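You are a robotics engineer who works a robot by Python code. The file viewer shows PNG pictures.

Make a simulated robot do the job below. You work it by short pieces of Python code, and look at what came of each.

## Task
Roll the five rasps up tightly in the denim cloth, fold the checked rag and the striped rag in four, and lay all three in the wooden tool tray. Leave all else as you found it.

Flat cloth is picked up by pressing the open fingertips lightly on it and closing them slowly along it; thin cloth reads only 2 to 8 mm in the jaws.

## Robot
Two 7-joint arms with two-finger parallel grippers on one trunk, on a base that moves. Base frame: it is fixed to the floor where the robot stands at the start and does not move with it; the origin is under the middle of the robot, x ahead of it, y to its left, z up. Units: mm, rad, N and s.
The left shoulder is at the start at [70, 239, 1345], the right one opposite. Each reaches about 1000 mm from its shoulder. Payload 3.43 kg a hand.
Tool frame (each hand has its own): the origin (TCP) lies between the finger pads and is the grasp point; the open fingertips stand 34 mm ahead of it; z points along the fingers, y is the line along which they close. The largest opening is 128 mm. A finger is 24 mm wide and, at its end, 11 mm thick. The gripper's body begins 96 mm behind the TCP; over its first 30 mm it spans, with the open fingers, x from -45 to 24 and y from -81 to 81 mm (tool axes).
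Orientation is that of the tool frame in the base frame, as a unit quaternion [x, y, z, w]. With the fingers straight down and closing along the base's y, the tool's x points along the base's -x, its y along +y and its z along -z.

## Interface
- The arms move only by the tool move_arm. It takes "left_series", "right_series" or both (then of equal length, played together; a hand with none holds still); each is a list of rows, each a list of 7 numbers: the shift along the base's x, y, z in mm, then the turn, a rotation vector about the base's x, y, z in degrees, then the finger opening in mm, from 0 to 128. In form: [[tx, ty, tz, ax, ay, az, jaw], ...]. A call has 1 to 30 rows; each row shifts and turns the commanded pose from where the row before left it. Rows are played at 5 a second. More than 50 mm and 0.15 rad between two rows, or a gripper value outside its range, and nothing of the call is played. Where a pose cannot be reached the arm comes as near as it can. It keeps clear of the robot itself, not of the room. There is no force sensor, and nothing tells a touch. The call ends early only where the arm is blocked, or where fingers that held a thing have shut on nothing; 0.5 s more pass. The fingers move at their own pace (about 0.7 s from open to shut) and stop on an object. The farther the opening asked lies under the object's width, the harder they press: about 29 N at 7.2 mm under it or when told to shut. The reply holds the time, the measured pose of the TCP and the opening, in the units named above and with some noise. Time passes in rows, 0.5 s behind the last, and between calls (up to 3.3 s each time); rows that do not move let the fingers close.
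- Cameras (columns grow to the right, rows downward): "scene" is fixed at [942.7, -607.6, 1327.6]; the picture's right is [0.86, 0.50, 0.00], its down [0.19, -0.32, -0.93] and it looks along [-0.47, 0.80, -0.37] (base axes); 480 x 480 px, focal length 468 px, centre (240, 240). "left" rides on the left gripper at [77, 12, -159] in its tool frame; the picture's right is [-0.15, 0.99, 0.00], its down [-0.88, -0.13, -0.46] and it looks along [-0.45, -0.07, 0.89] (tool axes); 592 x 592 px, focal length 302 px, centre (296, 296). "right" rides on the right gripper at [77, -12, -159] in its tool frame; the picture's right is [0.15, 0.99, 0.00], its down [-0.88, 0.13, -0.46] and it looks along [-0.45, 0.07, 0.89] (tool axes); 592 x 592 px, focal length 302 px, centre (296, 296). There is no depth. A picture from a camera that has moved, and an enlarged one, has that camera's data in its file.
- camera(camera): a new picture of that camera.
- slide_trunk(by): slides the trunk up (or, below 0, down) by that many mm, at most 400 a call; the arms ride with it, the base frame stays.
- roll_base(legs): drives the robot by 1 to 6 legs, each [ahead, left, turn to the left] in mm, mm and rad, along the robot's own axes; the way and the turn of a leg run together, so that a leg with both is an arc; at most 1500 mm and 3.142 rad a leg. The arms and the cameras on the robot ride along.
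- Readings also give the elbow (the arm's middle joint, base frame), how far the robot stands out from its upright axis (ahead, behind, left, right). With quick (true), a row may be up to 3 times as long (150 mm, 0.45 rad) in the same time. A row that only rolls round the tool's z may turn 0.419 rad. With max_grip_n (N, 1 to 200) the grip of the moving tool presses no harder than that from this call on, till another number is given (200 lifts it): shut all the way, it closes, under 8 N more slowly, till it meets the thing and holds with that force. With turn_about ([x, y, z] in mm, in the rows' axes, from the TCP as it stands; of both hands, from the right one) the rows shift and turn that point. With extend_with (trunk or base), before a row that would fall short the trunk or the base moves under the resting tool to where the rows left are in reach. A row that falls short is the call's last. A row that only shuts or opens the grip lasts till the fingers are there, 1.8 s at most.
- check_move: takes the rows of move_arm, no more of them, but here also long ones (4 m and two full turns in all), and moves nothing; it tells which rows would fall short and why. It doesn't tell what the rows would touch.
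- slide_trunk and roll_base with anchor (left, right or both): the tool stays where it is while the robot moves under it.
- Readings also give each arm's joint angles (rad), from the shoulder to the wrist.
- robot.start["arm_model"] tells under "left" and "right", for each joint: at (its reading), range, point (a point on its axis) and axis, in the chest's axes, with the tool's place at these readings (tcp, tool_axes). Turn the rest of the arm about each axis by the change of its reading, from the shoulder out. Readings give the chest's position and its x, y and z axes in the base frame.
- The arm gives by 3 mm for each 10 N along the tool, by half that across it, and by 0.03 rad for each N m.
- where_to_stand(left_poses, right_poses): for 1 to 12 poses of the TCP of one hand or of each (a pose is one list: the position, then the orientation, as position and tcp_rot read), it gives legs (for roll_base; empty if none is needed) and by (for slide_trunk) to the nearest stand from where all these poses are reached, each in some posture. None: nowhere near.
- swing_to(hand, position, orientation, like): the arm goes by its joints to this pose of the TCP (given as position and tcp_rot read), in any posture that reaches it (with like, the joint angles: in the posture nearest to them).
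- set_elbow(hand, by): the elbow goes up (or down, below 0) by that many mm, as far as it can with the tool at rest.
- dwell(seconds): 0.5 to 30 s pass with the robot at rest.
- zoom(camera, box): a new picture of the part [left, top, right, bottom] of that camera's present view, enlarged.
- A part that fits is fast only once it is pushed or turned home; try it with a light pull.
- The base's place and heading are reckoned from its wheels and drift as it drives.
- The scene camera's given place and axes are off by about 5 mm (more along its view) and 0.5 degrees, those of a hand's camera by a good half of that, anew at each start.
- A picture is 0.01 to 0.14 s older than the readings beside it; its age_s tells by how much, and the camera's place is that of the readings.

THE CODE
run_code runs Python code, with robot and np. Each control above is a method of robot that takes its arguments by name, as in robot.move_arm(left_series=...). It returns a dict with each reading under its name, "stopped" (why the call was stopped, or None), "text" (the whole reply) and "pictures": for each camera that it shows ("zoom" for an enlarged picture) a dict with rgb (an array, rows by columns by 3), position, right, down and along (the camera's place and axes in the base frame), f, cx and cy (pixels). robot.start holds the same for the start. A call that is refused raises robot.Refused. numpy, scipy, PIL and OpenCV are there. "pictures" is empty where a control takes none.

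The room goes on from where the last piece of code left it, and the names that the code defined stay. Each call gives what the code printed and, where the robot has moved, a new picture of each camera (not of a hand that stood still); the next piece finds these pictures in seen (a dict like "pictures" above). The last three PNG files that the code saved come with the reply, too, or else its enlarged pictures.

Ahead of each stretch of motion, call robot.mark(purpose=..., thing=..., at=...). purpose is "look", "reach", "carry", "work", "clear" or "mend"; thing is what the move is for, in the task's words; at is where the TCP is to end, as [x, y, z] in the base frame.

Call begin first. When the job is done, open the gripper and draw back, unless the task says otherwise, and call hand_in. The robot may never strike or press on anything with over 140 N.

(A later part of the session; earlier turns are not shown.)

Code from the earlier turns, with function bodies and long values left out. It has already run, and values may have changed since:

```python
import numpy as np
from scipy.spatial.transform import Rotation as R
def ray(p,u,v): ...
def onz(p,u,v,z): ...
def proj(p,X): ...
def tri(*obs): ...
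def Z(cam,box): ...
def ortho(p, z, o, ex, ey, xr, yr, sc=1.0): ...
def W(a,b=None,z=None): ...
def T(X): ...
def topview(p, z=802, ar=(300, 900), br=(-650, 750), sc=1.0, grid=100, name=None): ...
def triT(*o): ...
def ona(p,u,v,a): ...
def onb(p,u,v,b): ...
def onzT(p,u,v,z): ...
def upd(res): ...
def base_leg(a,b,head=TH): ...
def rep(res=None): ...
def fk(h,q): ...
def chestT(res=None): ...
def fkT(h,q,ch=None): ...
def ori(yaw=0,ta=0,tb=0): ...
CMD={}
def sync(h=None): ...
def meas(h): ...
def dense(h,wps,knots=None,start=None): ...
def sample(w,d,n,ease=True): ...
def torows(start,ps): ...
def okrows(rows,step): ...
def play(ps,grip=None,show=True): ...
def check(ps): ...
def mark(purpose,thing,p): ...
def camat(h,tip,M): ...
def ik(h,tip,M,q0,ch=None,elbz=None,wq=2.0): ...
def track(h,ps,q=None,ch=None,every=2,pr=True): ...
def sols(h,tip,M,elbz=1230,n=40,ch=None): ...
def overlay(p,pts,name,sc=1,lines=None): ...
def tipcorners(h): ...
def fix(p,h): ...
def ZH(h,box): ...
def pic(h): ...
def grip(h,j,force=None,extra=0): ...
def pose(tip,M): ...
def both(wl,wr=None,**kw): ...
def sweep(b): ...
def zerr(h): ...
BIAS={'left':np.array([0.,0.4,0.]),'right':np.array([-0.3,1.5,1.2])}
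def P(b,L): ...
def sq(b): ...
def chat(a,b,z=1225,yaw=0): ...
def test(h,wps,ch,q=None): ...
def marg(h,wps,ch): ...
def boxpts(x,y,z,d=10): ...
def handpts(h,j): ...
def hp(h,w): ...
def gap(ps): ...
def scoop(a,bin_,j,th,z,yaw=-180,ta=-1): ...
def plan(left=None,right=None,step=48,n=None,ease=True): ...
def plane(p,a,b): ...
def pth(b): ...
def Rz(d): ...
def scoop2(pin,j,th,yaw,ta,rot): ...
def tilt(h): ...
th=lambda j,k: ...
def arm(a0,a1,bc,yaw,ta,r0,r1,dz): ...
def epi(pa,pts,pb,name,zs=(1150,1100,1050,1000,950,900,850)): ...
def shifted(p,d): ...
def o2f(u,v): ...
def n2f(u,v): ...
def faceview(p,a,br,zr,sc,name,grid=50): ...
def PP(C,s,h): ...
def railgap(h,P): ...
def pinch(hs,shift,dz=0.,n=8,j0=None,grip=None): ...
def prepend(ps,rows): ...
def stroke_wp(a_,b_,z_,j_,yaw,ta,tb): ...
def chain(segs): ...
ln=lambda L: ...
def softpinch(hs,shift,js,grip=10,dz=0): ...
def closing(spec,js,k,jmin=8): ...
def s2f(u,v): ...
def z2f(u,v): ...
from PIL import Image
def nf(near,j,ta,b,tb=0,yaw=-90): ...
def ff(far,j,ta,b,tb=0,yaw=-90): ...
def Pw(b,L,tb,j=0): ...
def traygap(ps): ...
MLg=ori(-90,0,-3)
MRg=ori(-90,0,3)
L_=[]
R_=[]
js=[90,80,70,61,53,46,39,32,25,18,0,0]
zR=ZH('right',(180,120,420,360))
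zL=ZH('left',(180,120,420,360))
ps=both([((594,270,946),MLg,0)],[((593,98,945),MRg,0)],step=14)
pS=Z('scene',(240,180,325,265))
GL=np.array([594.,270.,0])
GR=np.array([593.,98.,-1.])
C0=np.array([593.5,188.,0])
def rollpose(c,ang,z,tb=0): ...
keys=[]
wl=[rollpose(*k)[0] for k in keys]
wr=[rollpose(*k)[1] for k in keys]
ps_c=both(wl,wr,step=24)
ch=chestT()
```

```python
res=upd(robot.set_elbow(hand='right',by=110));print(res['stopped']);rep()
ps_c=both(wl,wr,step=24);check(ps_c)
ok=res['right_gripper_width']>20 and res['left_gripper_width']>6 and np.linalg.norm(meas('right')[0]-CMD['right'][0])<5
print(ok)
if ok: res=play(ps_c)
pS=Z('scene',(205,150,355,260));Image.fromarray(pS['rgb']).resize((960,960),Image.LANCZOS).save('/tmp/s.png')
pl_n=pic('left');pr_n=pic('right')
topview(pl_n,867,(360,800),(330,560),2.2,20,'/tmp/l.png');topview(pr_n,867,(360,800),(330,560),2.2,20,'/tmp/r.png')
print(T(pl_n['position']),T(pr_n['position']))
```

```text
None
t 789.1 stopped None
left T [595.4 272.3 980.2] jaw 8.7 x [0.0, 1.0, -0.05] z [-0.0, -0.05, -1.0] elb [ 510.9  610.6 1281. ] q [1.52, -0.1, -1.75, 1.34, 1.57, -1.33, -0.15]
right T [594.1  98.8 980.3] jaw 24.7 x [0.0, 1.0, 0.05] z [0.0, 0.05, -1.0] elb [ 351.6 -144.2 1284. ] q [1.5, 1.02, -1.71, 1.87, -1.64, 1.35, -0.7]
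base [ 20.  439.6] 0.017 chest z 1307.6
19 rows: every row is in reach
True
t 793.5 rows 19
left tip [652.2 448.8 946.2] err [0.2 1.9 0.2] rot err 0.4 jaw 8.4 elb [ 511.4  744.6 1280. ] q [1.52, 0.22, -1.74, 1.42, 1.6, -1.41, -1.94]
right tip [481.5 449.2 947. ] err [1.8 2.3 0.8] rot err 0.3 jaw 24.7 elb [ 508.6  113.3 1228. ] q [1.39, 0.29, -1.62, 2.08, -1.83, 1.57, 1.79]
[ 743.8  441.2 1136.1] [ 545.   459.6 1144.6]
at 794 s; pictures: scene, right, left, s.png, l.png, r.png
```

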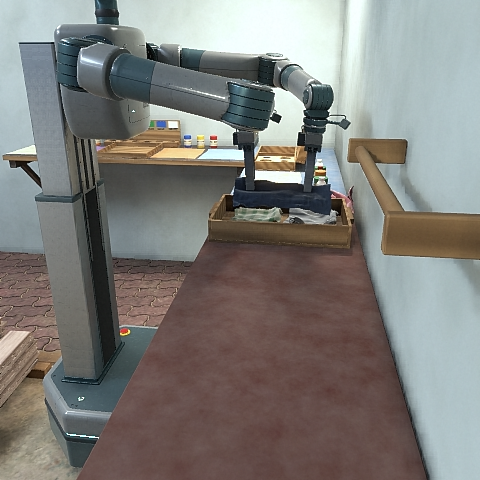

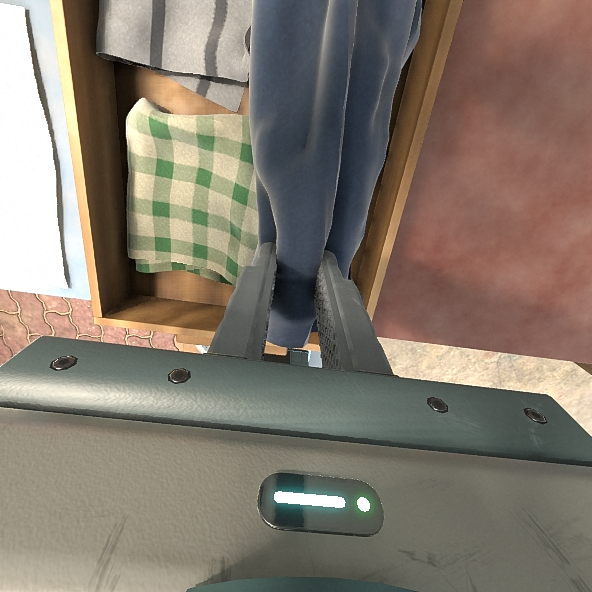

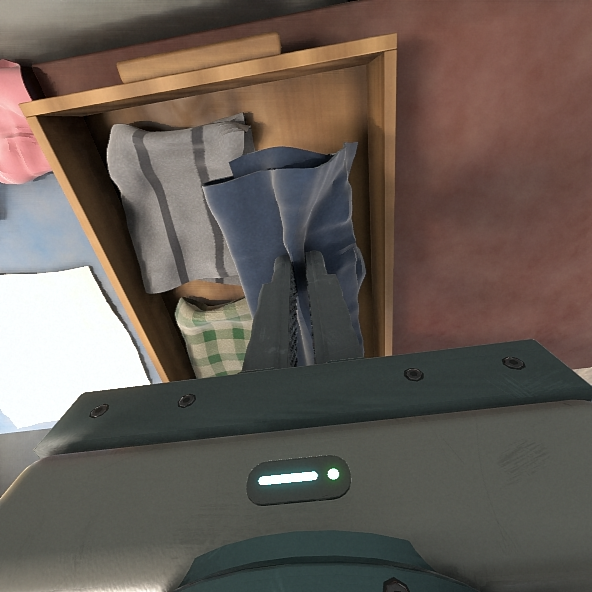

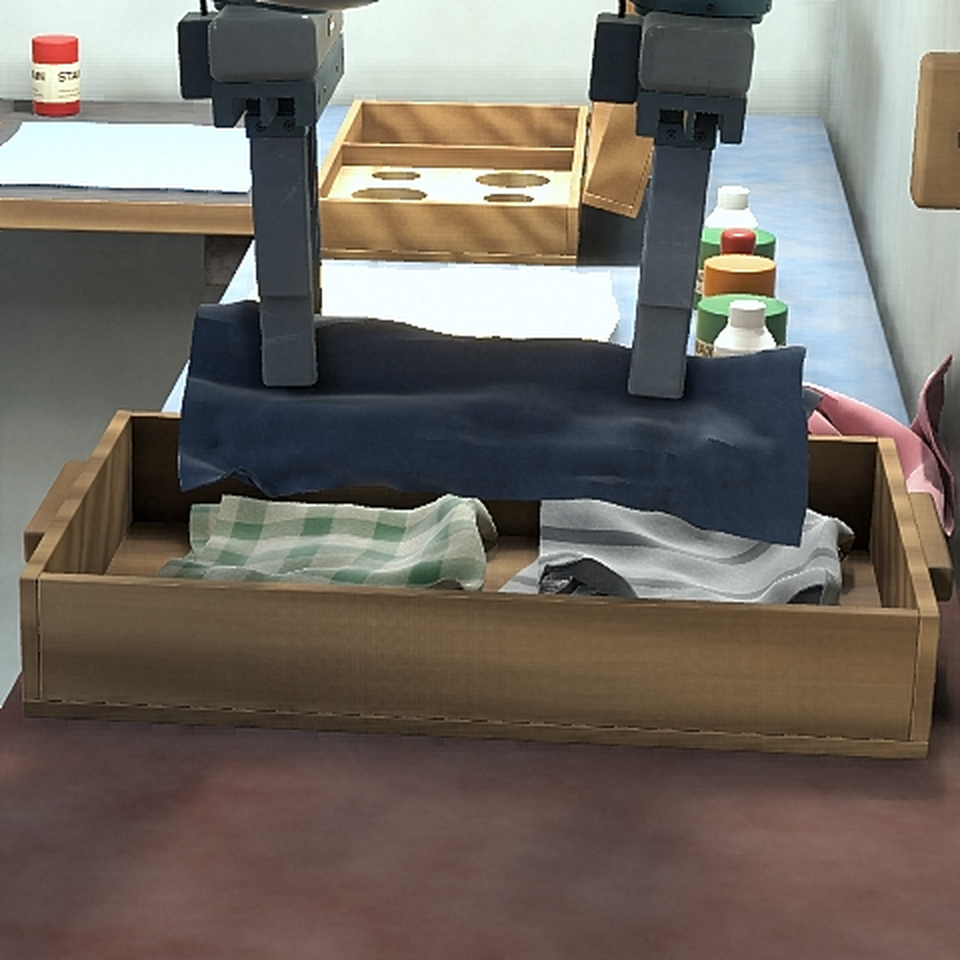

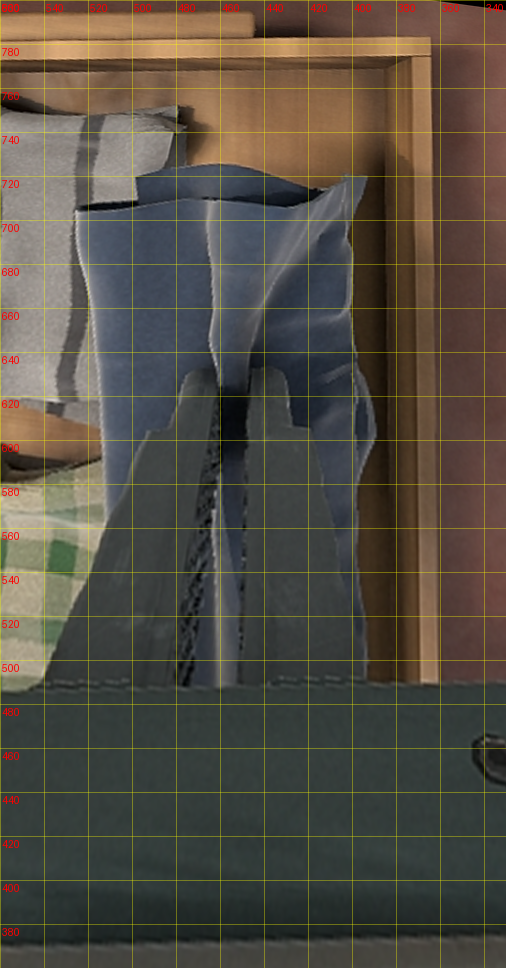

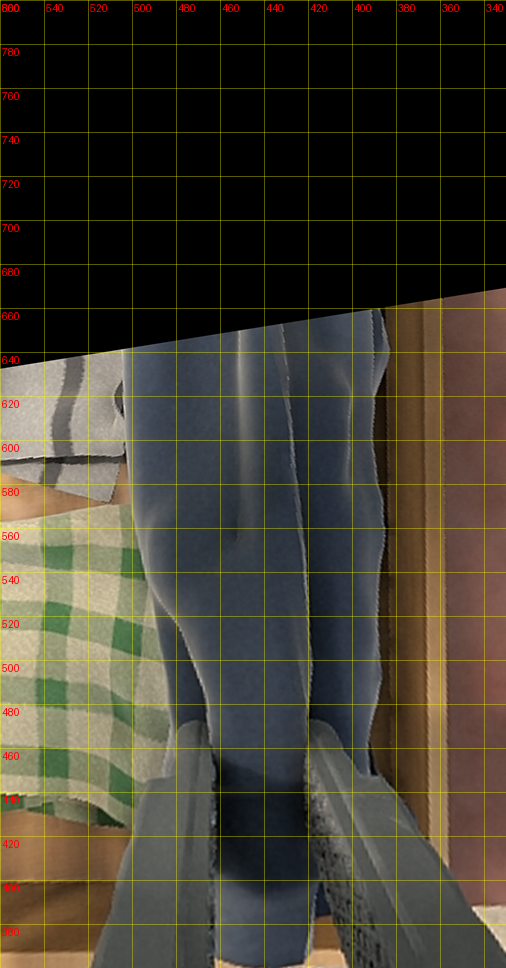

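```python
for nm,(u,v),b in [('tipR',(288,384),426),('tipL',(656,395),433),('edge r corner',(183,490),385),('edge',(275,496),402),('edge mid',(450,497),402),('edge',(620,502),402),('edge l corner',(797,545),402)]:
    print(nm,onb(pS,u/2,v/2,b))
A=topview(pl_n,820,(480,800),(350,560),3,20);B=topview(pr_n,820,(360,680),(350,560),3,20)
im=Image.new('RGB',(A.size[0]*2,A.size[1]));im.paste(A,(0,0));im.paste(B,(A.size[0],0));im.save('/tmp/f.png')
```

```text
tipR [489.  426.  946.2]
tipL [659.9 433.  945.3]
edge r corner [445.  385.  905.4]
edge [485.9 402.  898.8]
edge mid [567.5 402.  901.7]
edge [645.7 402.  902.6]
edge l corner [727.1 402.  885.4]
at 794 s; pictures: f.png
```

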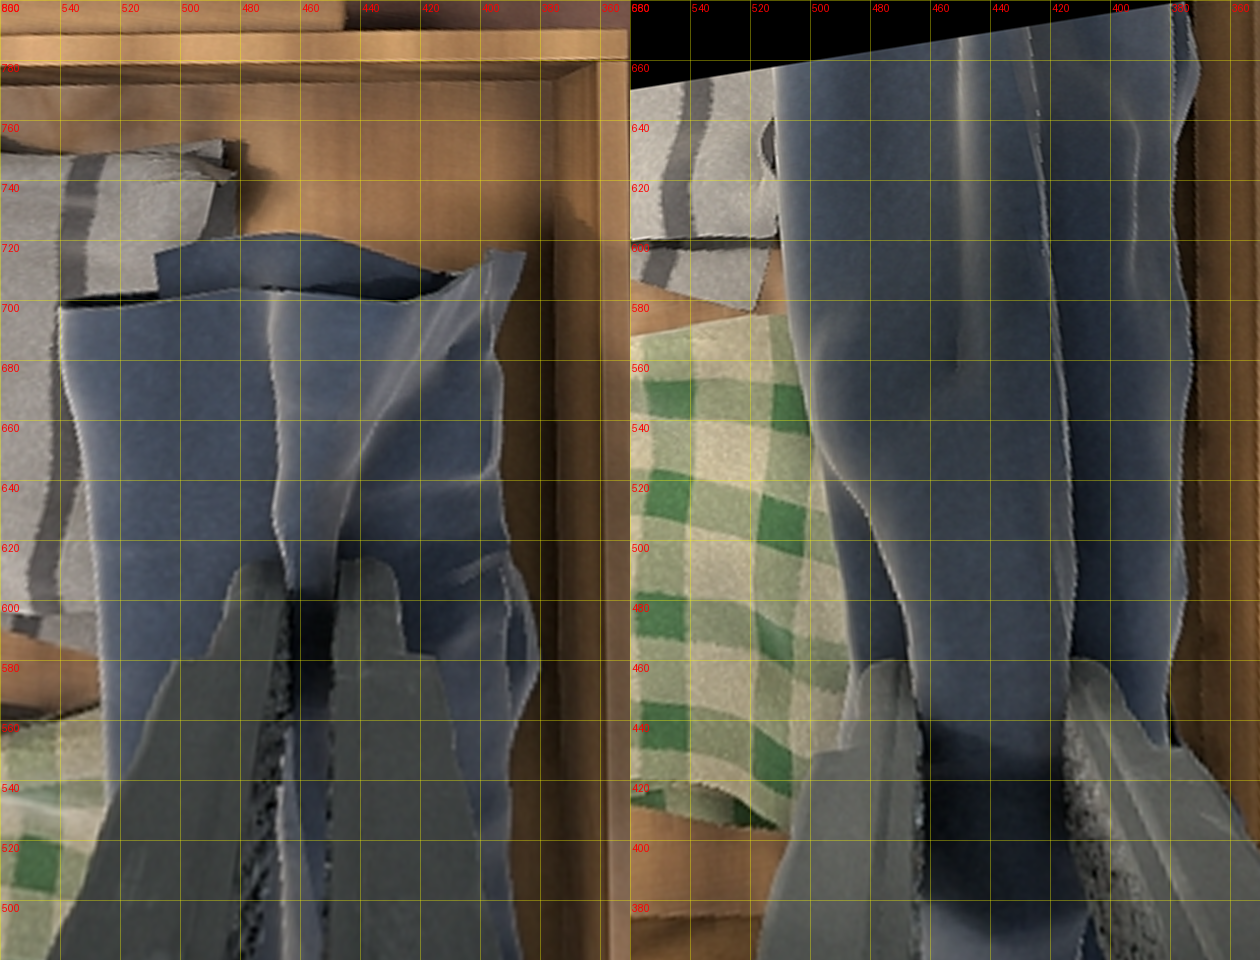

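```python
keys=[((570,440),-89.3,915),((570,436),-89.3,885),((570,428),-89.3,858),((570,417),-89.3,847),((570,412),-89.3,843)]
wl=[rollpose(*k)[0] for k in keys];wr=[rollpose(*k)[1] for k in keys]
ps=both(wl,wr,step=12);print(min(gap(ps)));check(ps)
res=play(ps)
pS=Z('scene',(205,150,355,260));Image.fromarray(pS['rgb']).resize((960,960),Image.LANCZOS).save('/tmp/s.png')
zL=ZH('left',(140,70,440,370));Image.fromarray(zL['rgb']).resize((900,900),Image.LANCZOS).save('/tmp/l.png')
```

```text
32
12 rows: every row is in reach
t 796.6 rows 12
left tip [652.  415.4 844.3] err [0.  2.5 1.3] rot err 0.5 jaw 8.4 elb [ 508.   697.3 1219. ] q [1.38, 0.1, -1.81, 1.25, 1.52, -1.3, -1.98]
right tip [481.3 415.9 844.8] err [1.6 3.  1.6] rot err 0.3 jaw 24.7 elb [ 486.    82.6 1172. ] q [1.25, 0.36, -1.76, 2.03, -2.03, 1.45, 1.73]
at 797 s; pictures: scene, right, left, s.png, l.png
```

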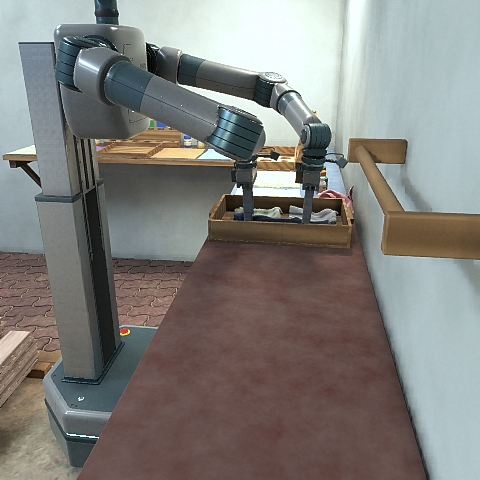

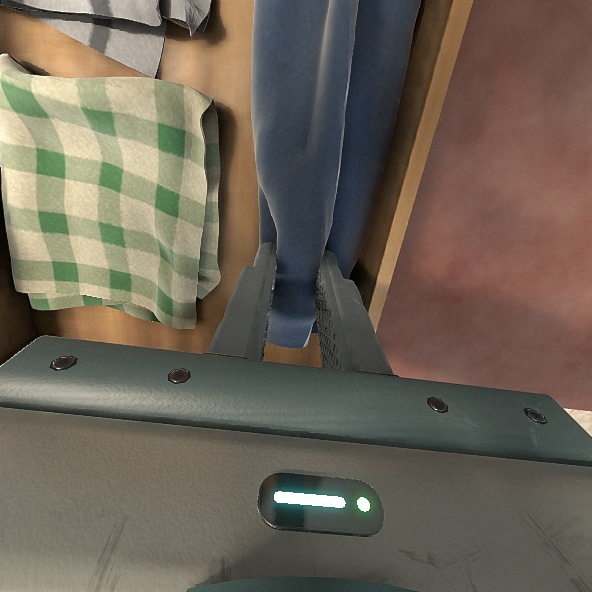

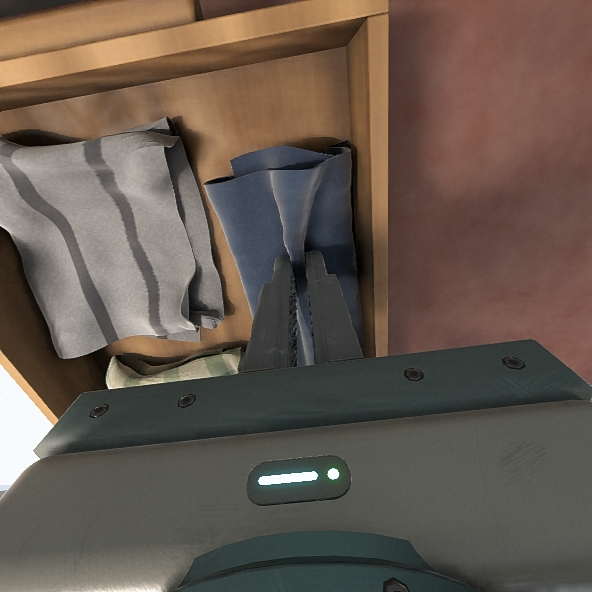

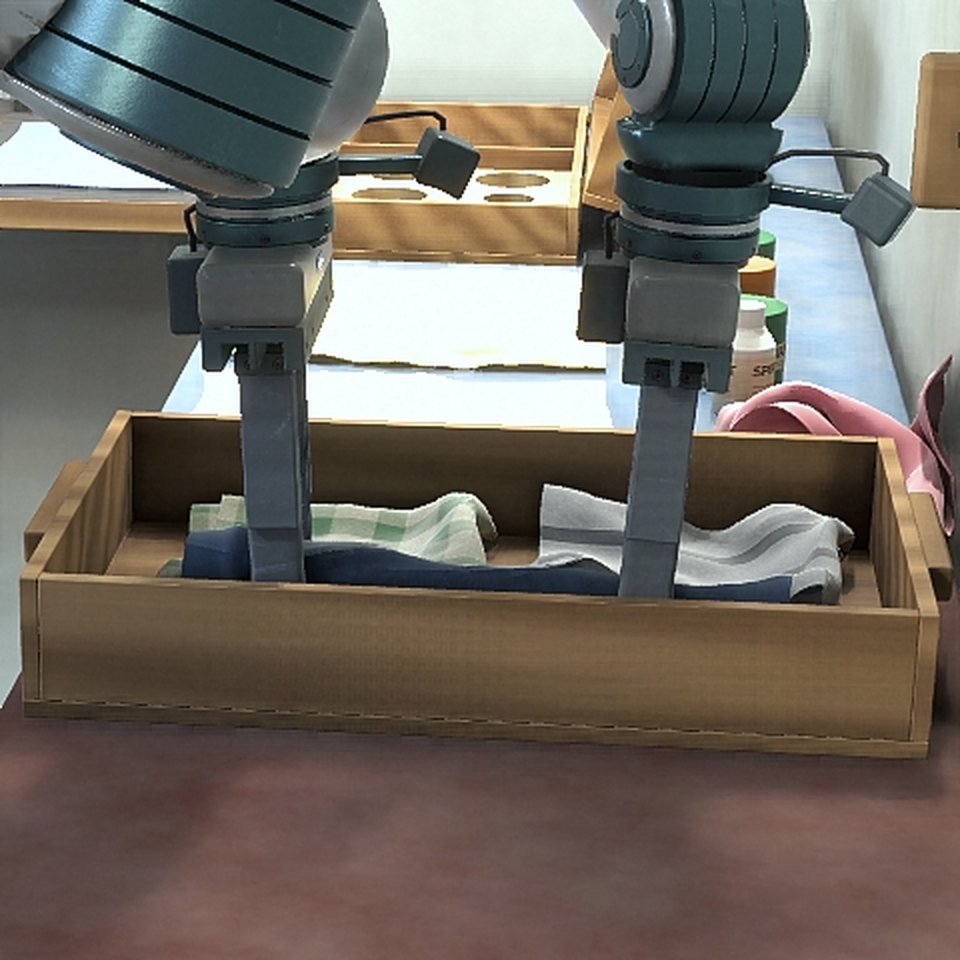

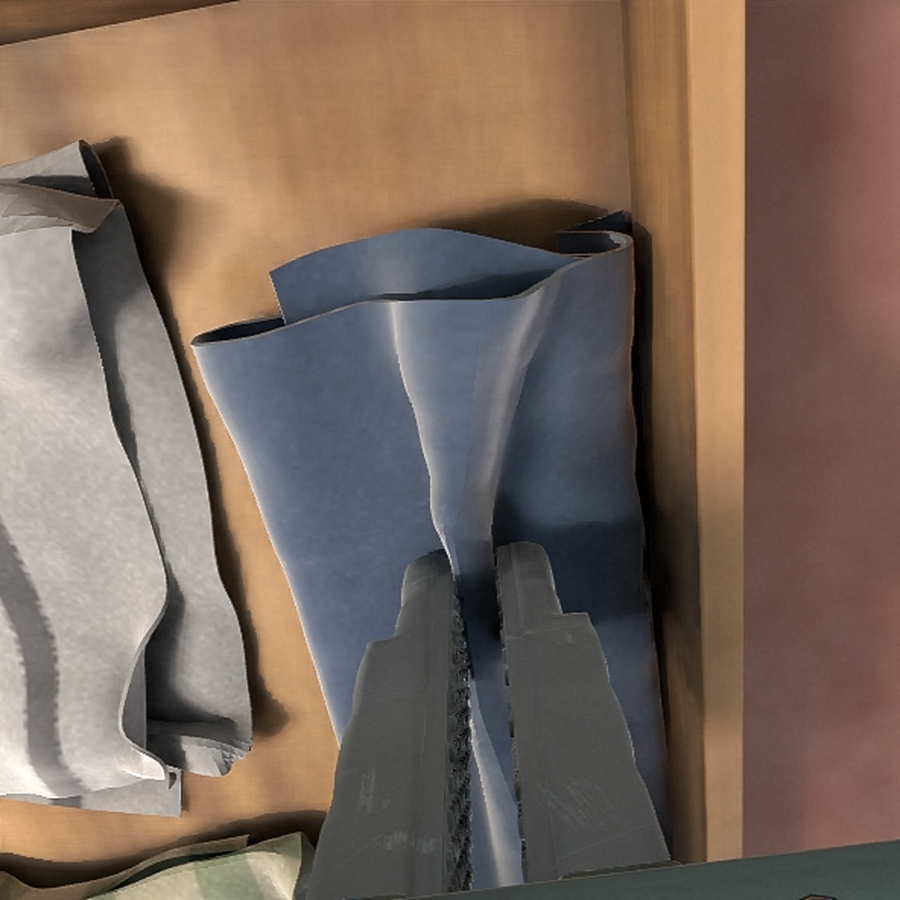

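```python
l_,r_=rollpose((570,411),-89.3,841)
res=play(both([l_],[r_],n=1))
mark('clear','roll of five rasps in the denim cloth',(652,430,930))
pL_,ML_,_=CMD['left'];pR_,MR_,_=CMD['right']
up_=np.array([0,0,1.])
L_=[[pL_,ML_,14.],[pL_+up_*1,ML_,22.],[pL_+up_*3,ML_,30.],[pL_+up_*10,ML_,34.],[pL_+up_*24,ML_,36.],[pL_+up_*44,ML_,36.],[pL_+up_*66,ML_,36.],[pL_+up_*80,ML_,36.]]
R_=[[pR_,MR_,28.],[pR_+up_*1,MR_,35.],[pR_+up_*3,MR_,42.],[pR_+up_*10,MR_,46.],[pR_+up_*24,MR_,48.],[pR_+up_*44,MR_,48.],[pR_+up_*66,MR_,48.],[pR_+up_*80,MR_,48.]]
res=play({'left':L_,'right':R_})
pl_o=pic('left');pr_o=pic('right')
A=topview(pl_o,835,(480,800),(350,560),3,20);B=topview(pr_o,835,(360,680),(350,560),3,20)
im=Image.new('RGB',(A.size[0]*2,A.size[1]));im.paste(A,(0,0));im.paste(B,(A.size[0],0));im.save('/tmp/f.png')
print(T(pl_o['position']),T(pr_o['position']))
zL=ZH('left',(160,100,420,360));Image.fromarray(zL['rgb']).resize((900,900),Image.LANCZOS).save('/tmp/l.png')
pS=Z('scene',(205,150,355,260));Image.fromarray(pS['rgb']).resize((960,960),Image.LANCZOS).save('/tmp/s.png')
```

```text
t 797.1 rows 1
left tip [651.9 414.6 843.6] err [-0.1  2.7  2.6] rot err 0.5 jaw 8.4 elb [ 507.6  696.4 1219. ] q [1.38, 0.1, -1.81, 1.25, 1.52, -1.3, -1.98]
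right tip [481.1 415.4 843.7] err [1.4 3.5 2.5] rot err 0.3 jaw 24.7 elb [ 485.7   81.6 1171. ] q [1.25, 0.37, -1.76, 2.03, -2.03, 1.45, 1.73]
t 800.4 rows 8
left tip [652.9 413.  921.6] err [0.9 1.1 0.6] rot err 0.3 jaw 37.2 elb [ 514.8  708.6 1266. ] q [1.49, 0.13, -1.76, 1.34, 1.59, -1.38, -1.94]
right tip [480.8 413.4 921.4] err [1.1 1.5 0.2] rot err 0.3 jaw 49.0 elb [ 496.7   77.  1215. ] q [1.36, 0.38, -1.66, 2.12, -1.89, 1.54, 1.76]
[ 743.8  405.6 1111.9] [ 543.9  424.1 1118.7]
at 801 s; pictures: scene, right, left, f.png, l.png, s.png
```

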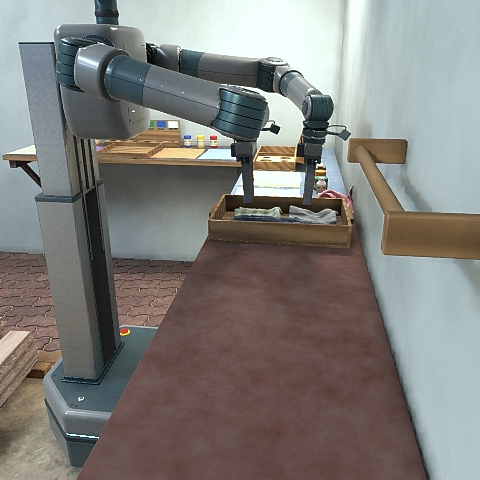

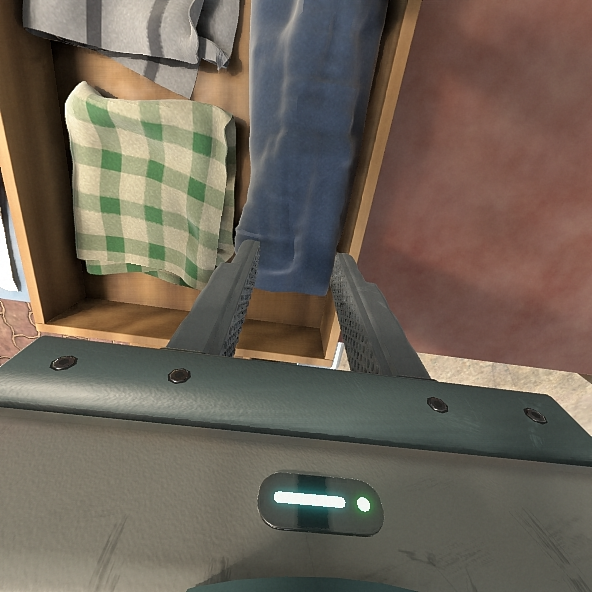

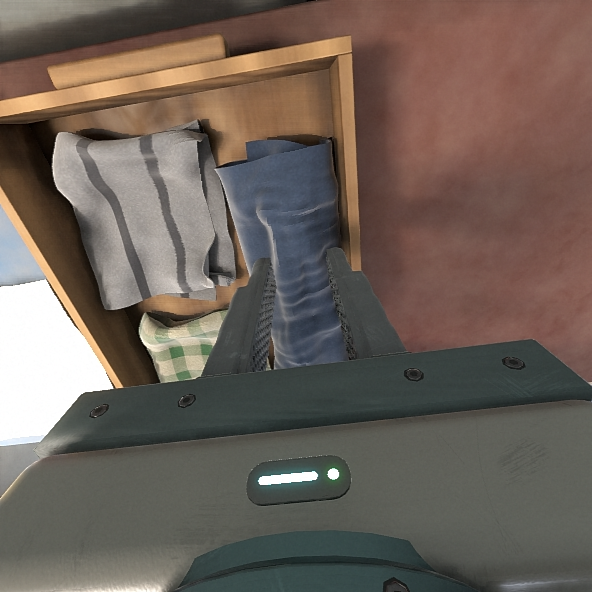

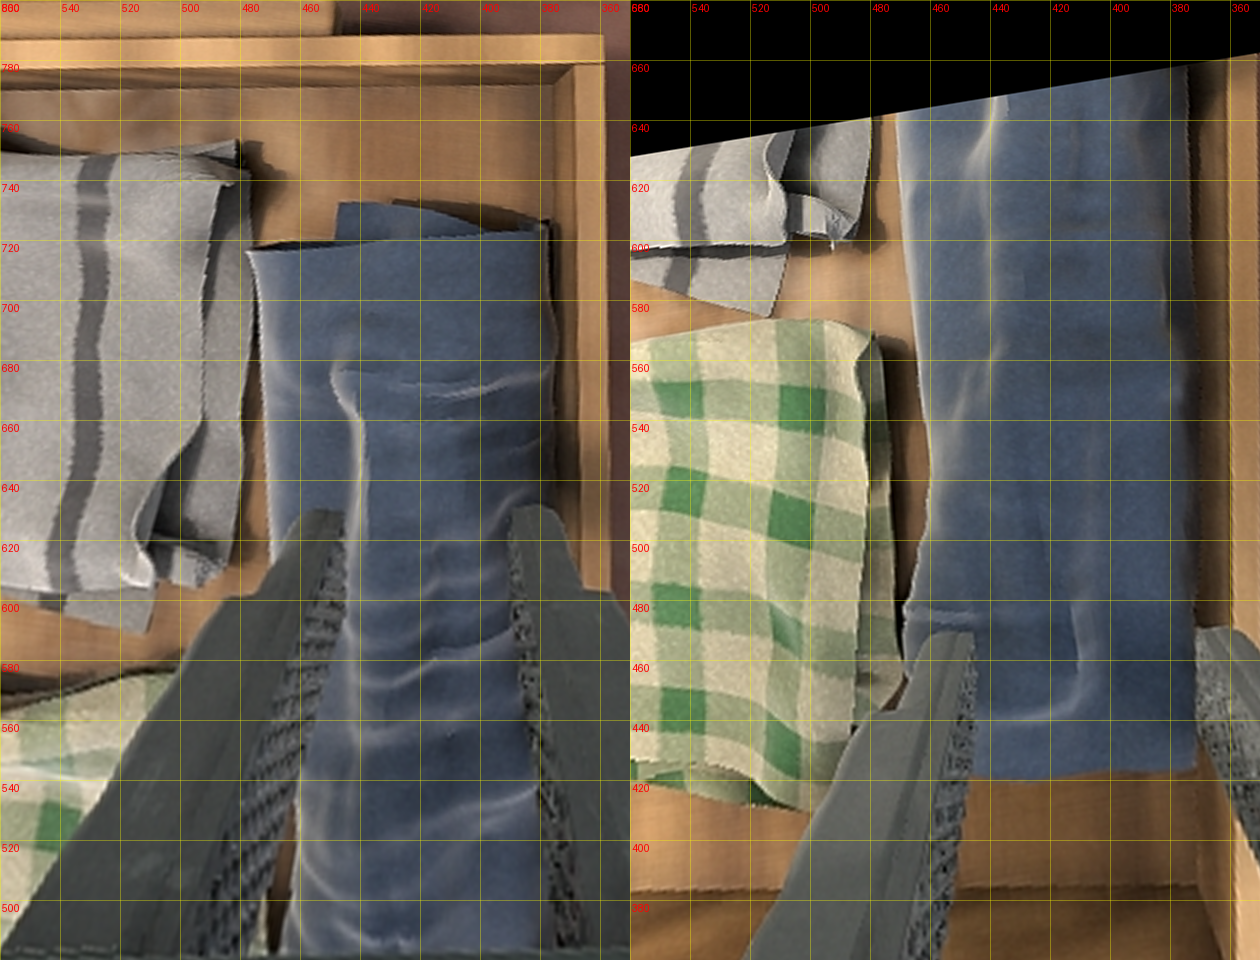

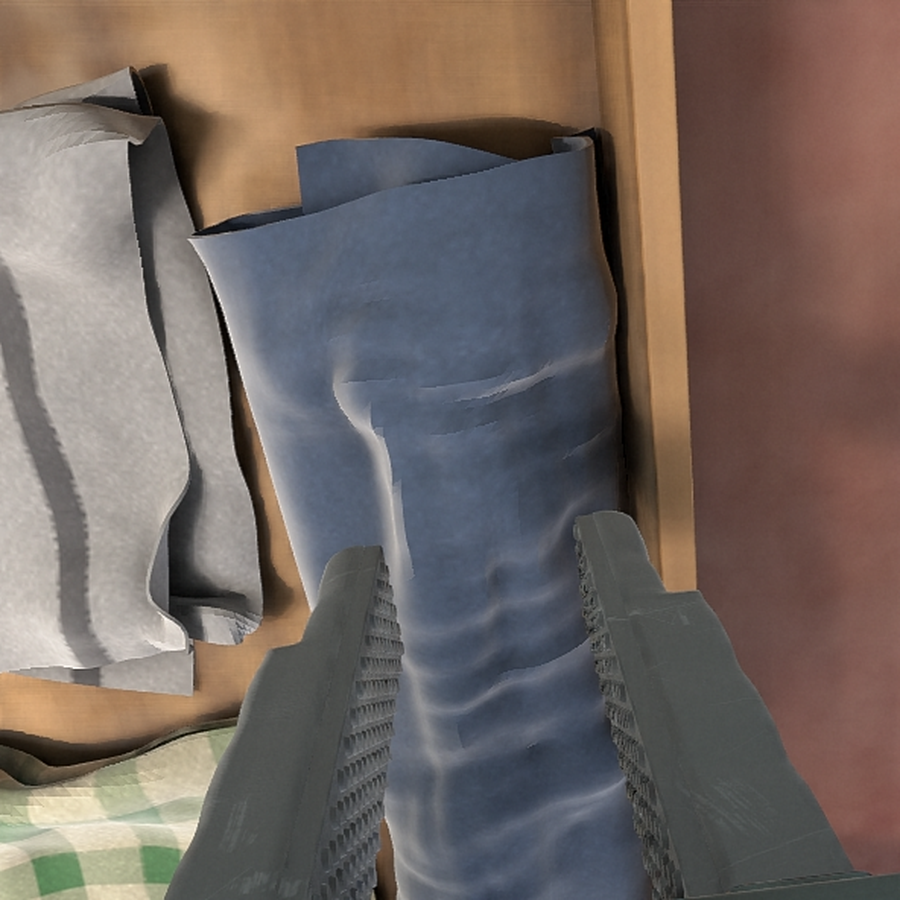

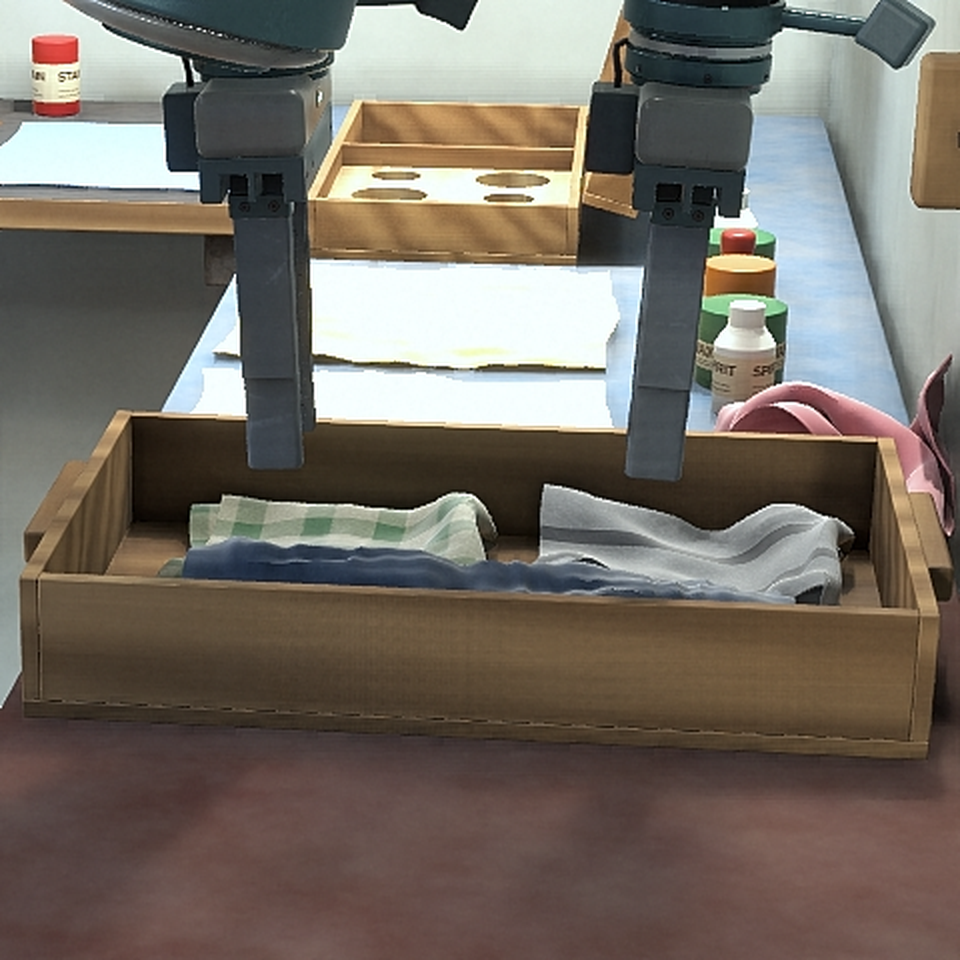

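```python
for nm,(u,v),b in [('top r',(240,539),425),('top r2',(330,546),425),('top mid',(480,562),425),('top l',(620,568),425),('top l2',(700,585),425)]:
    print(nm,onb(pS,u/2,v/2,b))
MLt=ori(-179.3,-3,0);MRt=ori(-179.3,3,0);J=124
def pf(h,b,z,j=J):
    return (np.array([671. if h=='left' else 499.,b-j/2,z]),MLt if h=='left' else MRt,j)
mark('work','denim cloth: smooth the outer turn tight',(671,395,826))
wl=[pf('left',476,885),pf('left',478,850),pf('left',478,827)]
wr=[pf('right',468,885),pf('right',467,850),pf('right',467,826)]
ps=both(wl,wr,step=20)
for h in ps:
    for r_ in ps[h][2:]: r_[2]=float(J)
    ps[h][0][2]=80.;ps[h][1][2]=115.
print(min(gap(ps)),max(hp('left',r_)[:,0].max() for r_ in ps['left']),[round(r_[0][2]) for r_ in ps['left']]);check(ps)
res=play(ps)
zL=ZH('left',(130,100,430,400));Image.fromarray(zL['rgb']).resize((800,800),Image.LANCZOS).save('/tmp/l.png')
zR=ZH('right',(130,100,430,400));Image.fromarray(zR['rgb']).resize((800,800),Image.LANCZOS).save('/tmp/r.png')
```

```text
top r [466.6 425.  869.1]
top r2 [509.9 425.  867.5]
top mid [581.4 425.  862.6]
top l [647.4 425.  862.6]
top l2 [685.2 425.  855.9]
32 791.107541191948 [915, 903, 886, 866, 847, 834, 827]
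7 rows: every row is in reach
t 802.7 rows 7
left tip [671.5 417.1 827.9] err [0.5 0.7 0.9] rot err 0.4 jaw 123.5 elb [ 506.1  685.1 1208. ] q [1.36, 0.08, -1.8, 1.14, 1.52, -1.28, -2.06]
right tip [499.3 407.7 826.5] err [ 0.6  1.2 -0.7] rot err 0.4 jaw 124.3 elb [ 479.8   75.4 1163. ] q [1.23, 0.38, -1.75, 1.96, -2.05, 1.42, 1.65]
at 803 s; pictures: scene, right, left, l.png, r.png
```

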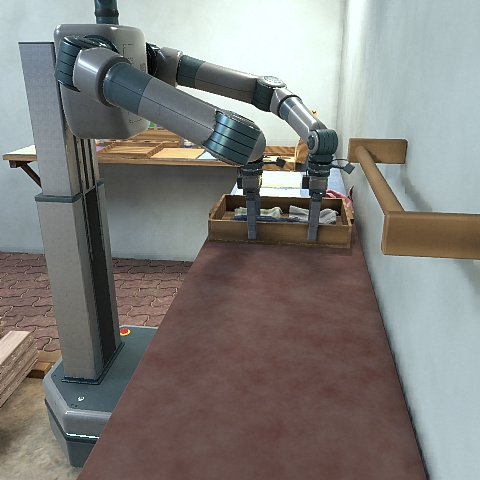

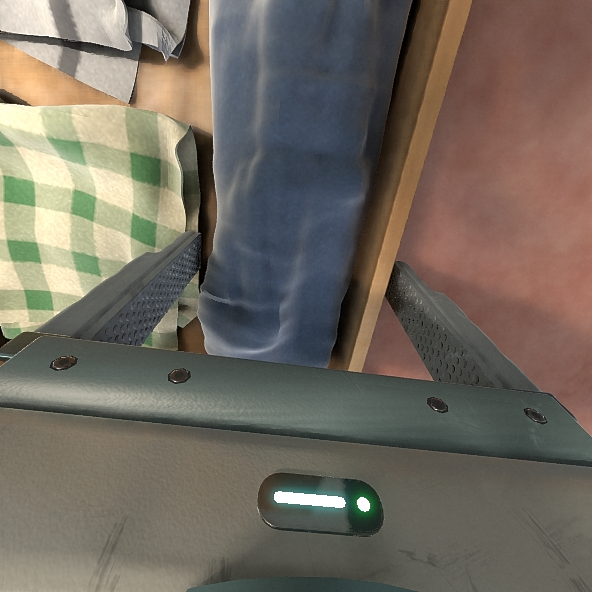

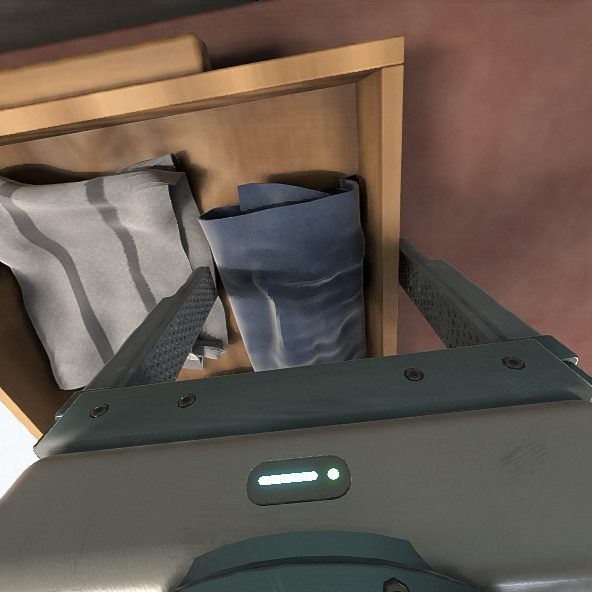

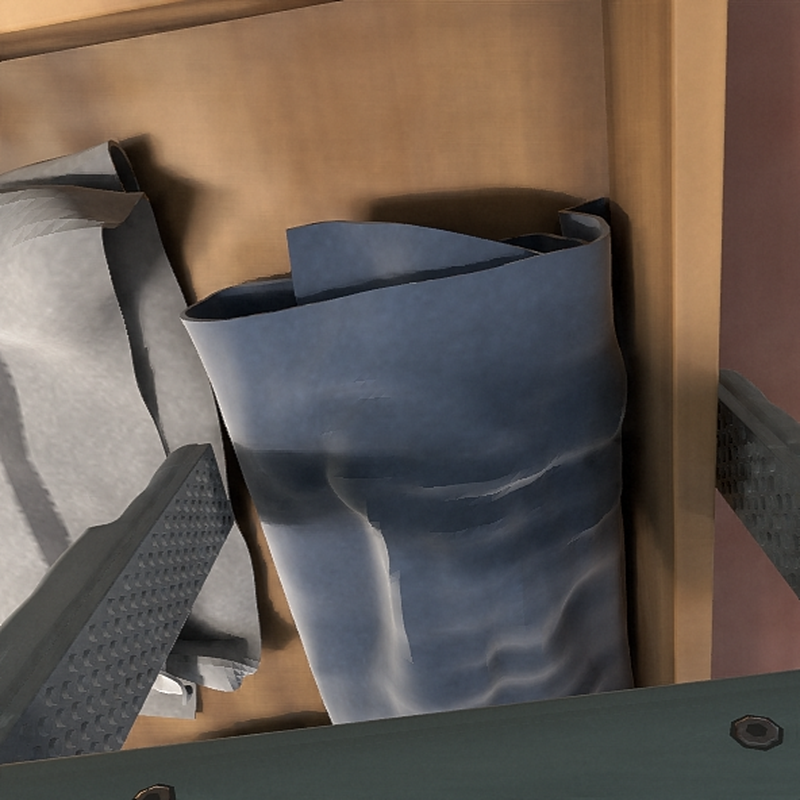

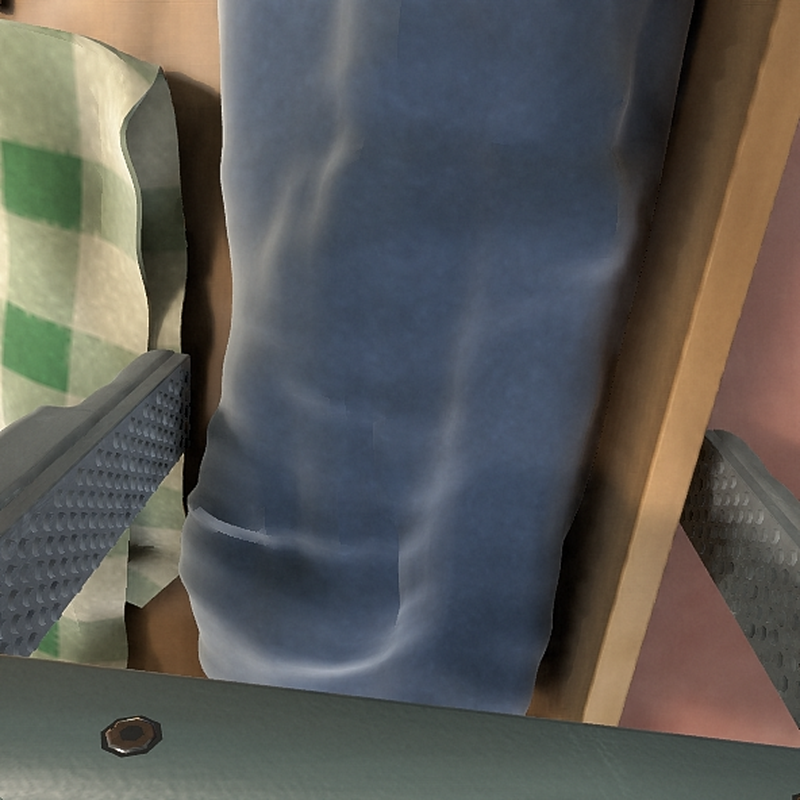

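```python
rep()
Z('scene',(205,150,355,260))
pic('left'); pic('right')
```

```text
t 802.7 stopped None
left T [673.5 417.  861.8] jaw 123.5 x [1.0, 0.01, -0.06] z [-0.06, 0.0, -1.0] elb [ 506.1  685.1 1208. ] q [1.36, 0.08, -1.8, 1.14, 1.52, -1.28, -2.06]
right T [497.6 407.6 860.5] jaw 124.3 x [1.0, 0.02, 0.05] z [0.05, 0.0, -1.0] elb [ 479.8   75.4 1163. ] q [1.23, 0.38, -1.75, 1.96, -2.05, 1.42, 1.65]
base [ 20.  439.6] 0.017 chest z 1306.3
at 803 s; pictures: 1275_zoom.png
```

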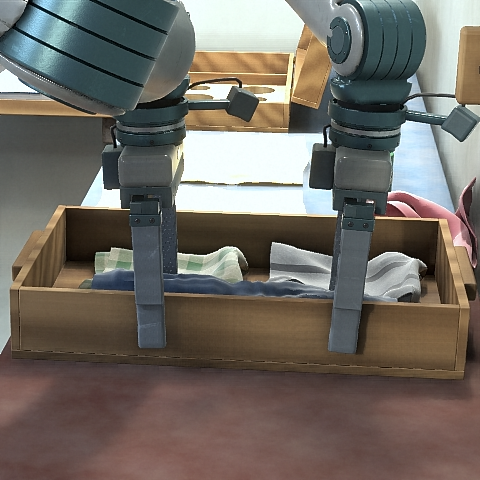

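```python
from PIL import Image
for h in ('left','right'):
    r=robot.camera(camera=h)
    Image.fromarray(r['pictures'][h]['rgb']).resize((888,888),Image.LANCZOS).save(f'{h}_now.png')
print(CMD)
```

```text
{'left': [array([671. , 416.4, 827. ]), array([[ 1. ,  0. , -0.1],
       [ 0. , -1. ,  0. ],
       [-0.1, -0. , -1. ]]), 124.0], 'right': [array([498.7, 406.5, 827.2]), array([[ 1. ,  0. ,  0.1],
       [ 0. , -1. , -0. ],
       [ 0.1,  0. , -1. ]]), 124.0]}
at 803 s; pictures: left_now.png, right_now.png
```

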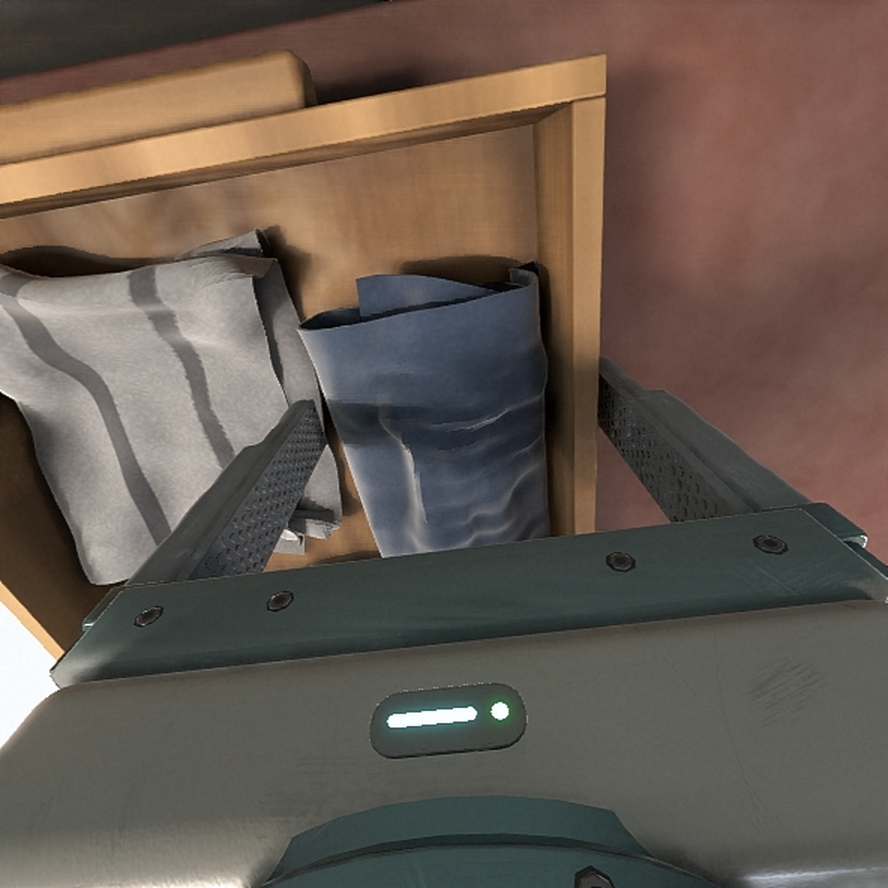

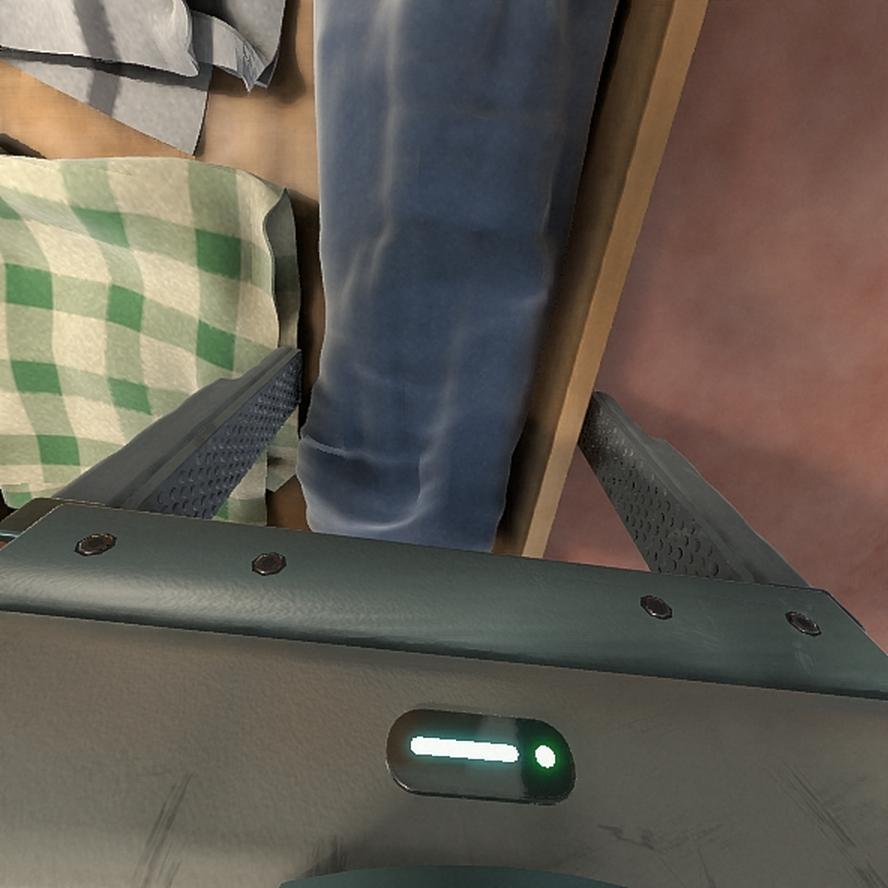

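```python
mark('work','denim cloth roll',pf('right',388,848)[0])
wl=[pf('left',b,z) for b,z in [(457,826),(455,836),(448,843)]]
wr=[pf('right',b,z) for b,z in [(453,826),(451,842),(444,854)]]
ps=both(wl,wr,step=6)
print(gap(ps))
res=play(ps)
Z('scene',(205,150,355,260))
for h in ('left','right'):
    r=robot.camera(camera=h)
    Image.fromarray(r['pictures'][h]['rgb']).resize((888,888),Image.LANCZOS).save(f'{h}_now.png')
```

```text
[32, 32, 32, 32, 32, 32, 32, 32, 32, 32, 31, 31, 31]
t 805.6 rows 13
left tip [671.7 387.2 843.5] err [0.7 0.8 0.5] rot err 0.5 jaw 123.5 elb [ 506.5  660.  1212. ] q [1.37, 0.02, -1.78, 1.09, 1.53, -1.32, -2.05]
right tip [500.  384.1 854.6] err [ 1.3  0.6 -0.6] rot err 0.4 jaw 124.3 elb [ 479.3   50.7 1185. ] q [1.28, 0.44, -1.74, 2.04, -2.0, 1.44, 1.65]
at 806 s; pictures: scene, right, left, left_now.png, right_now.png
```

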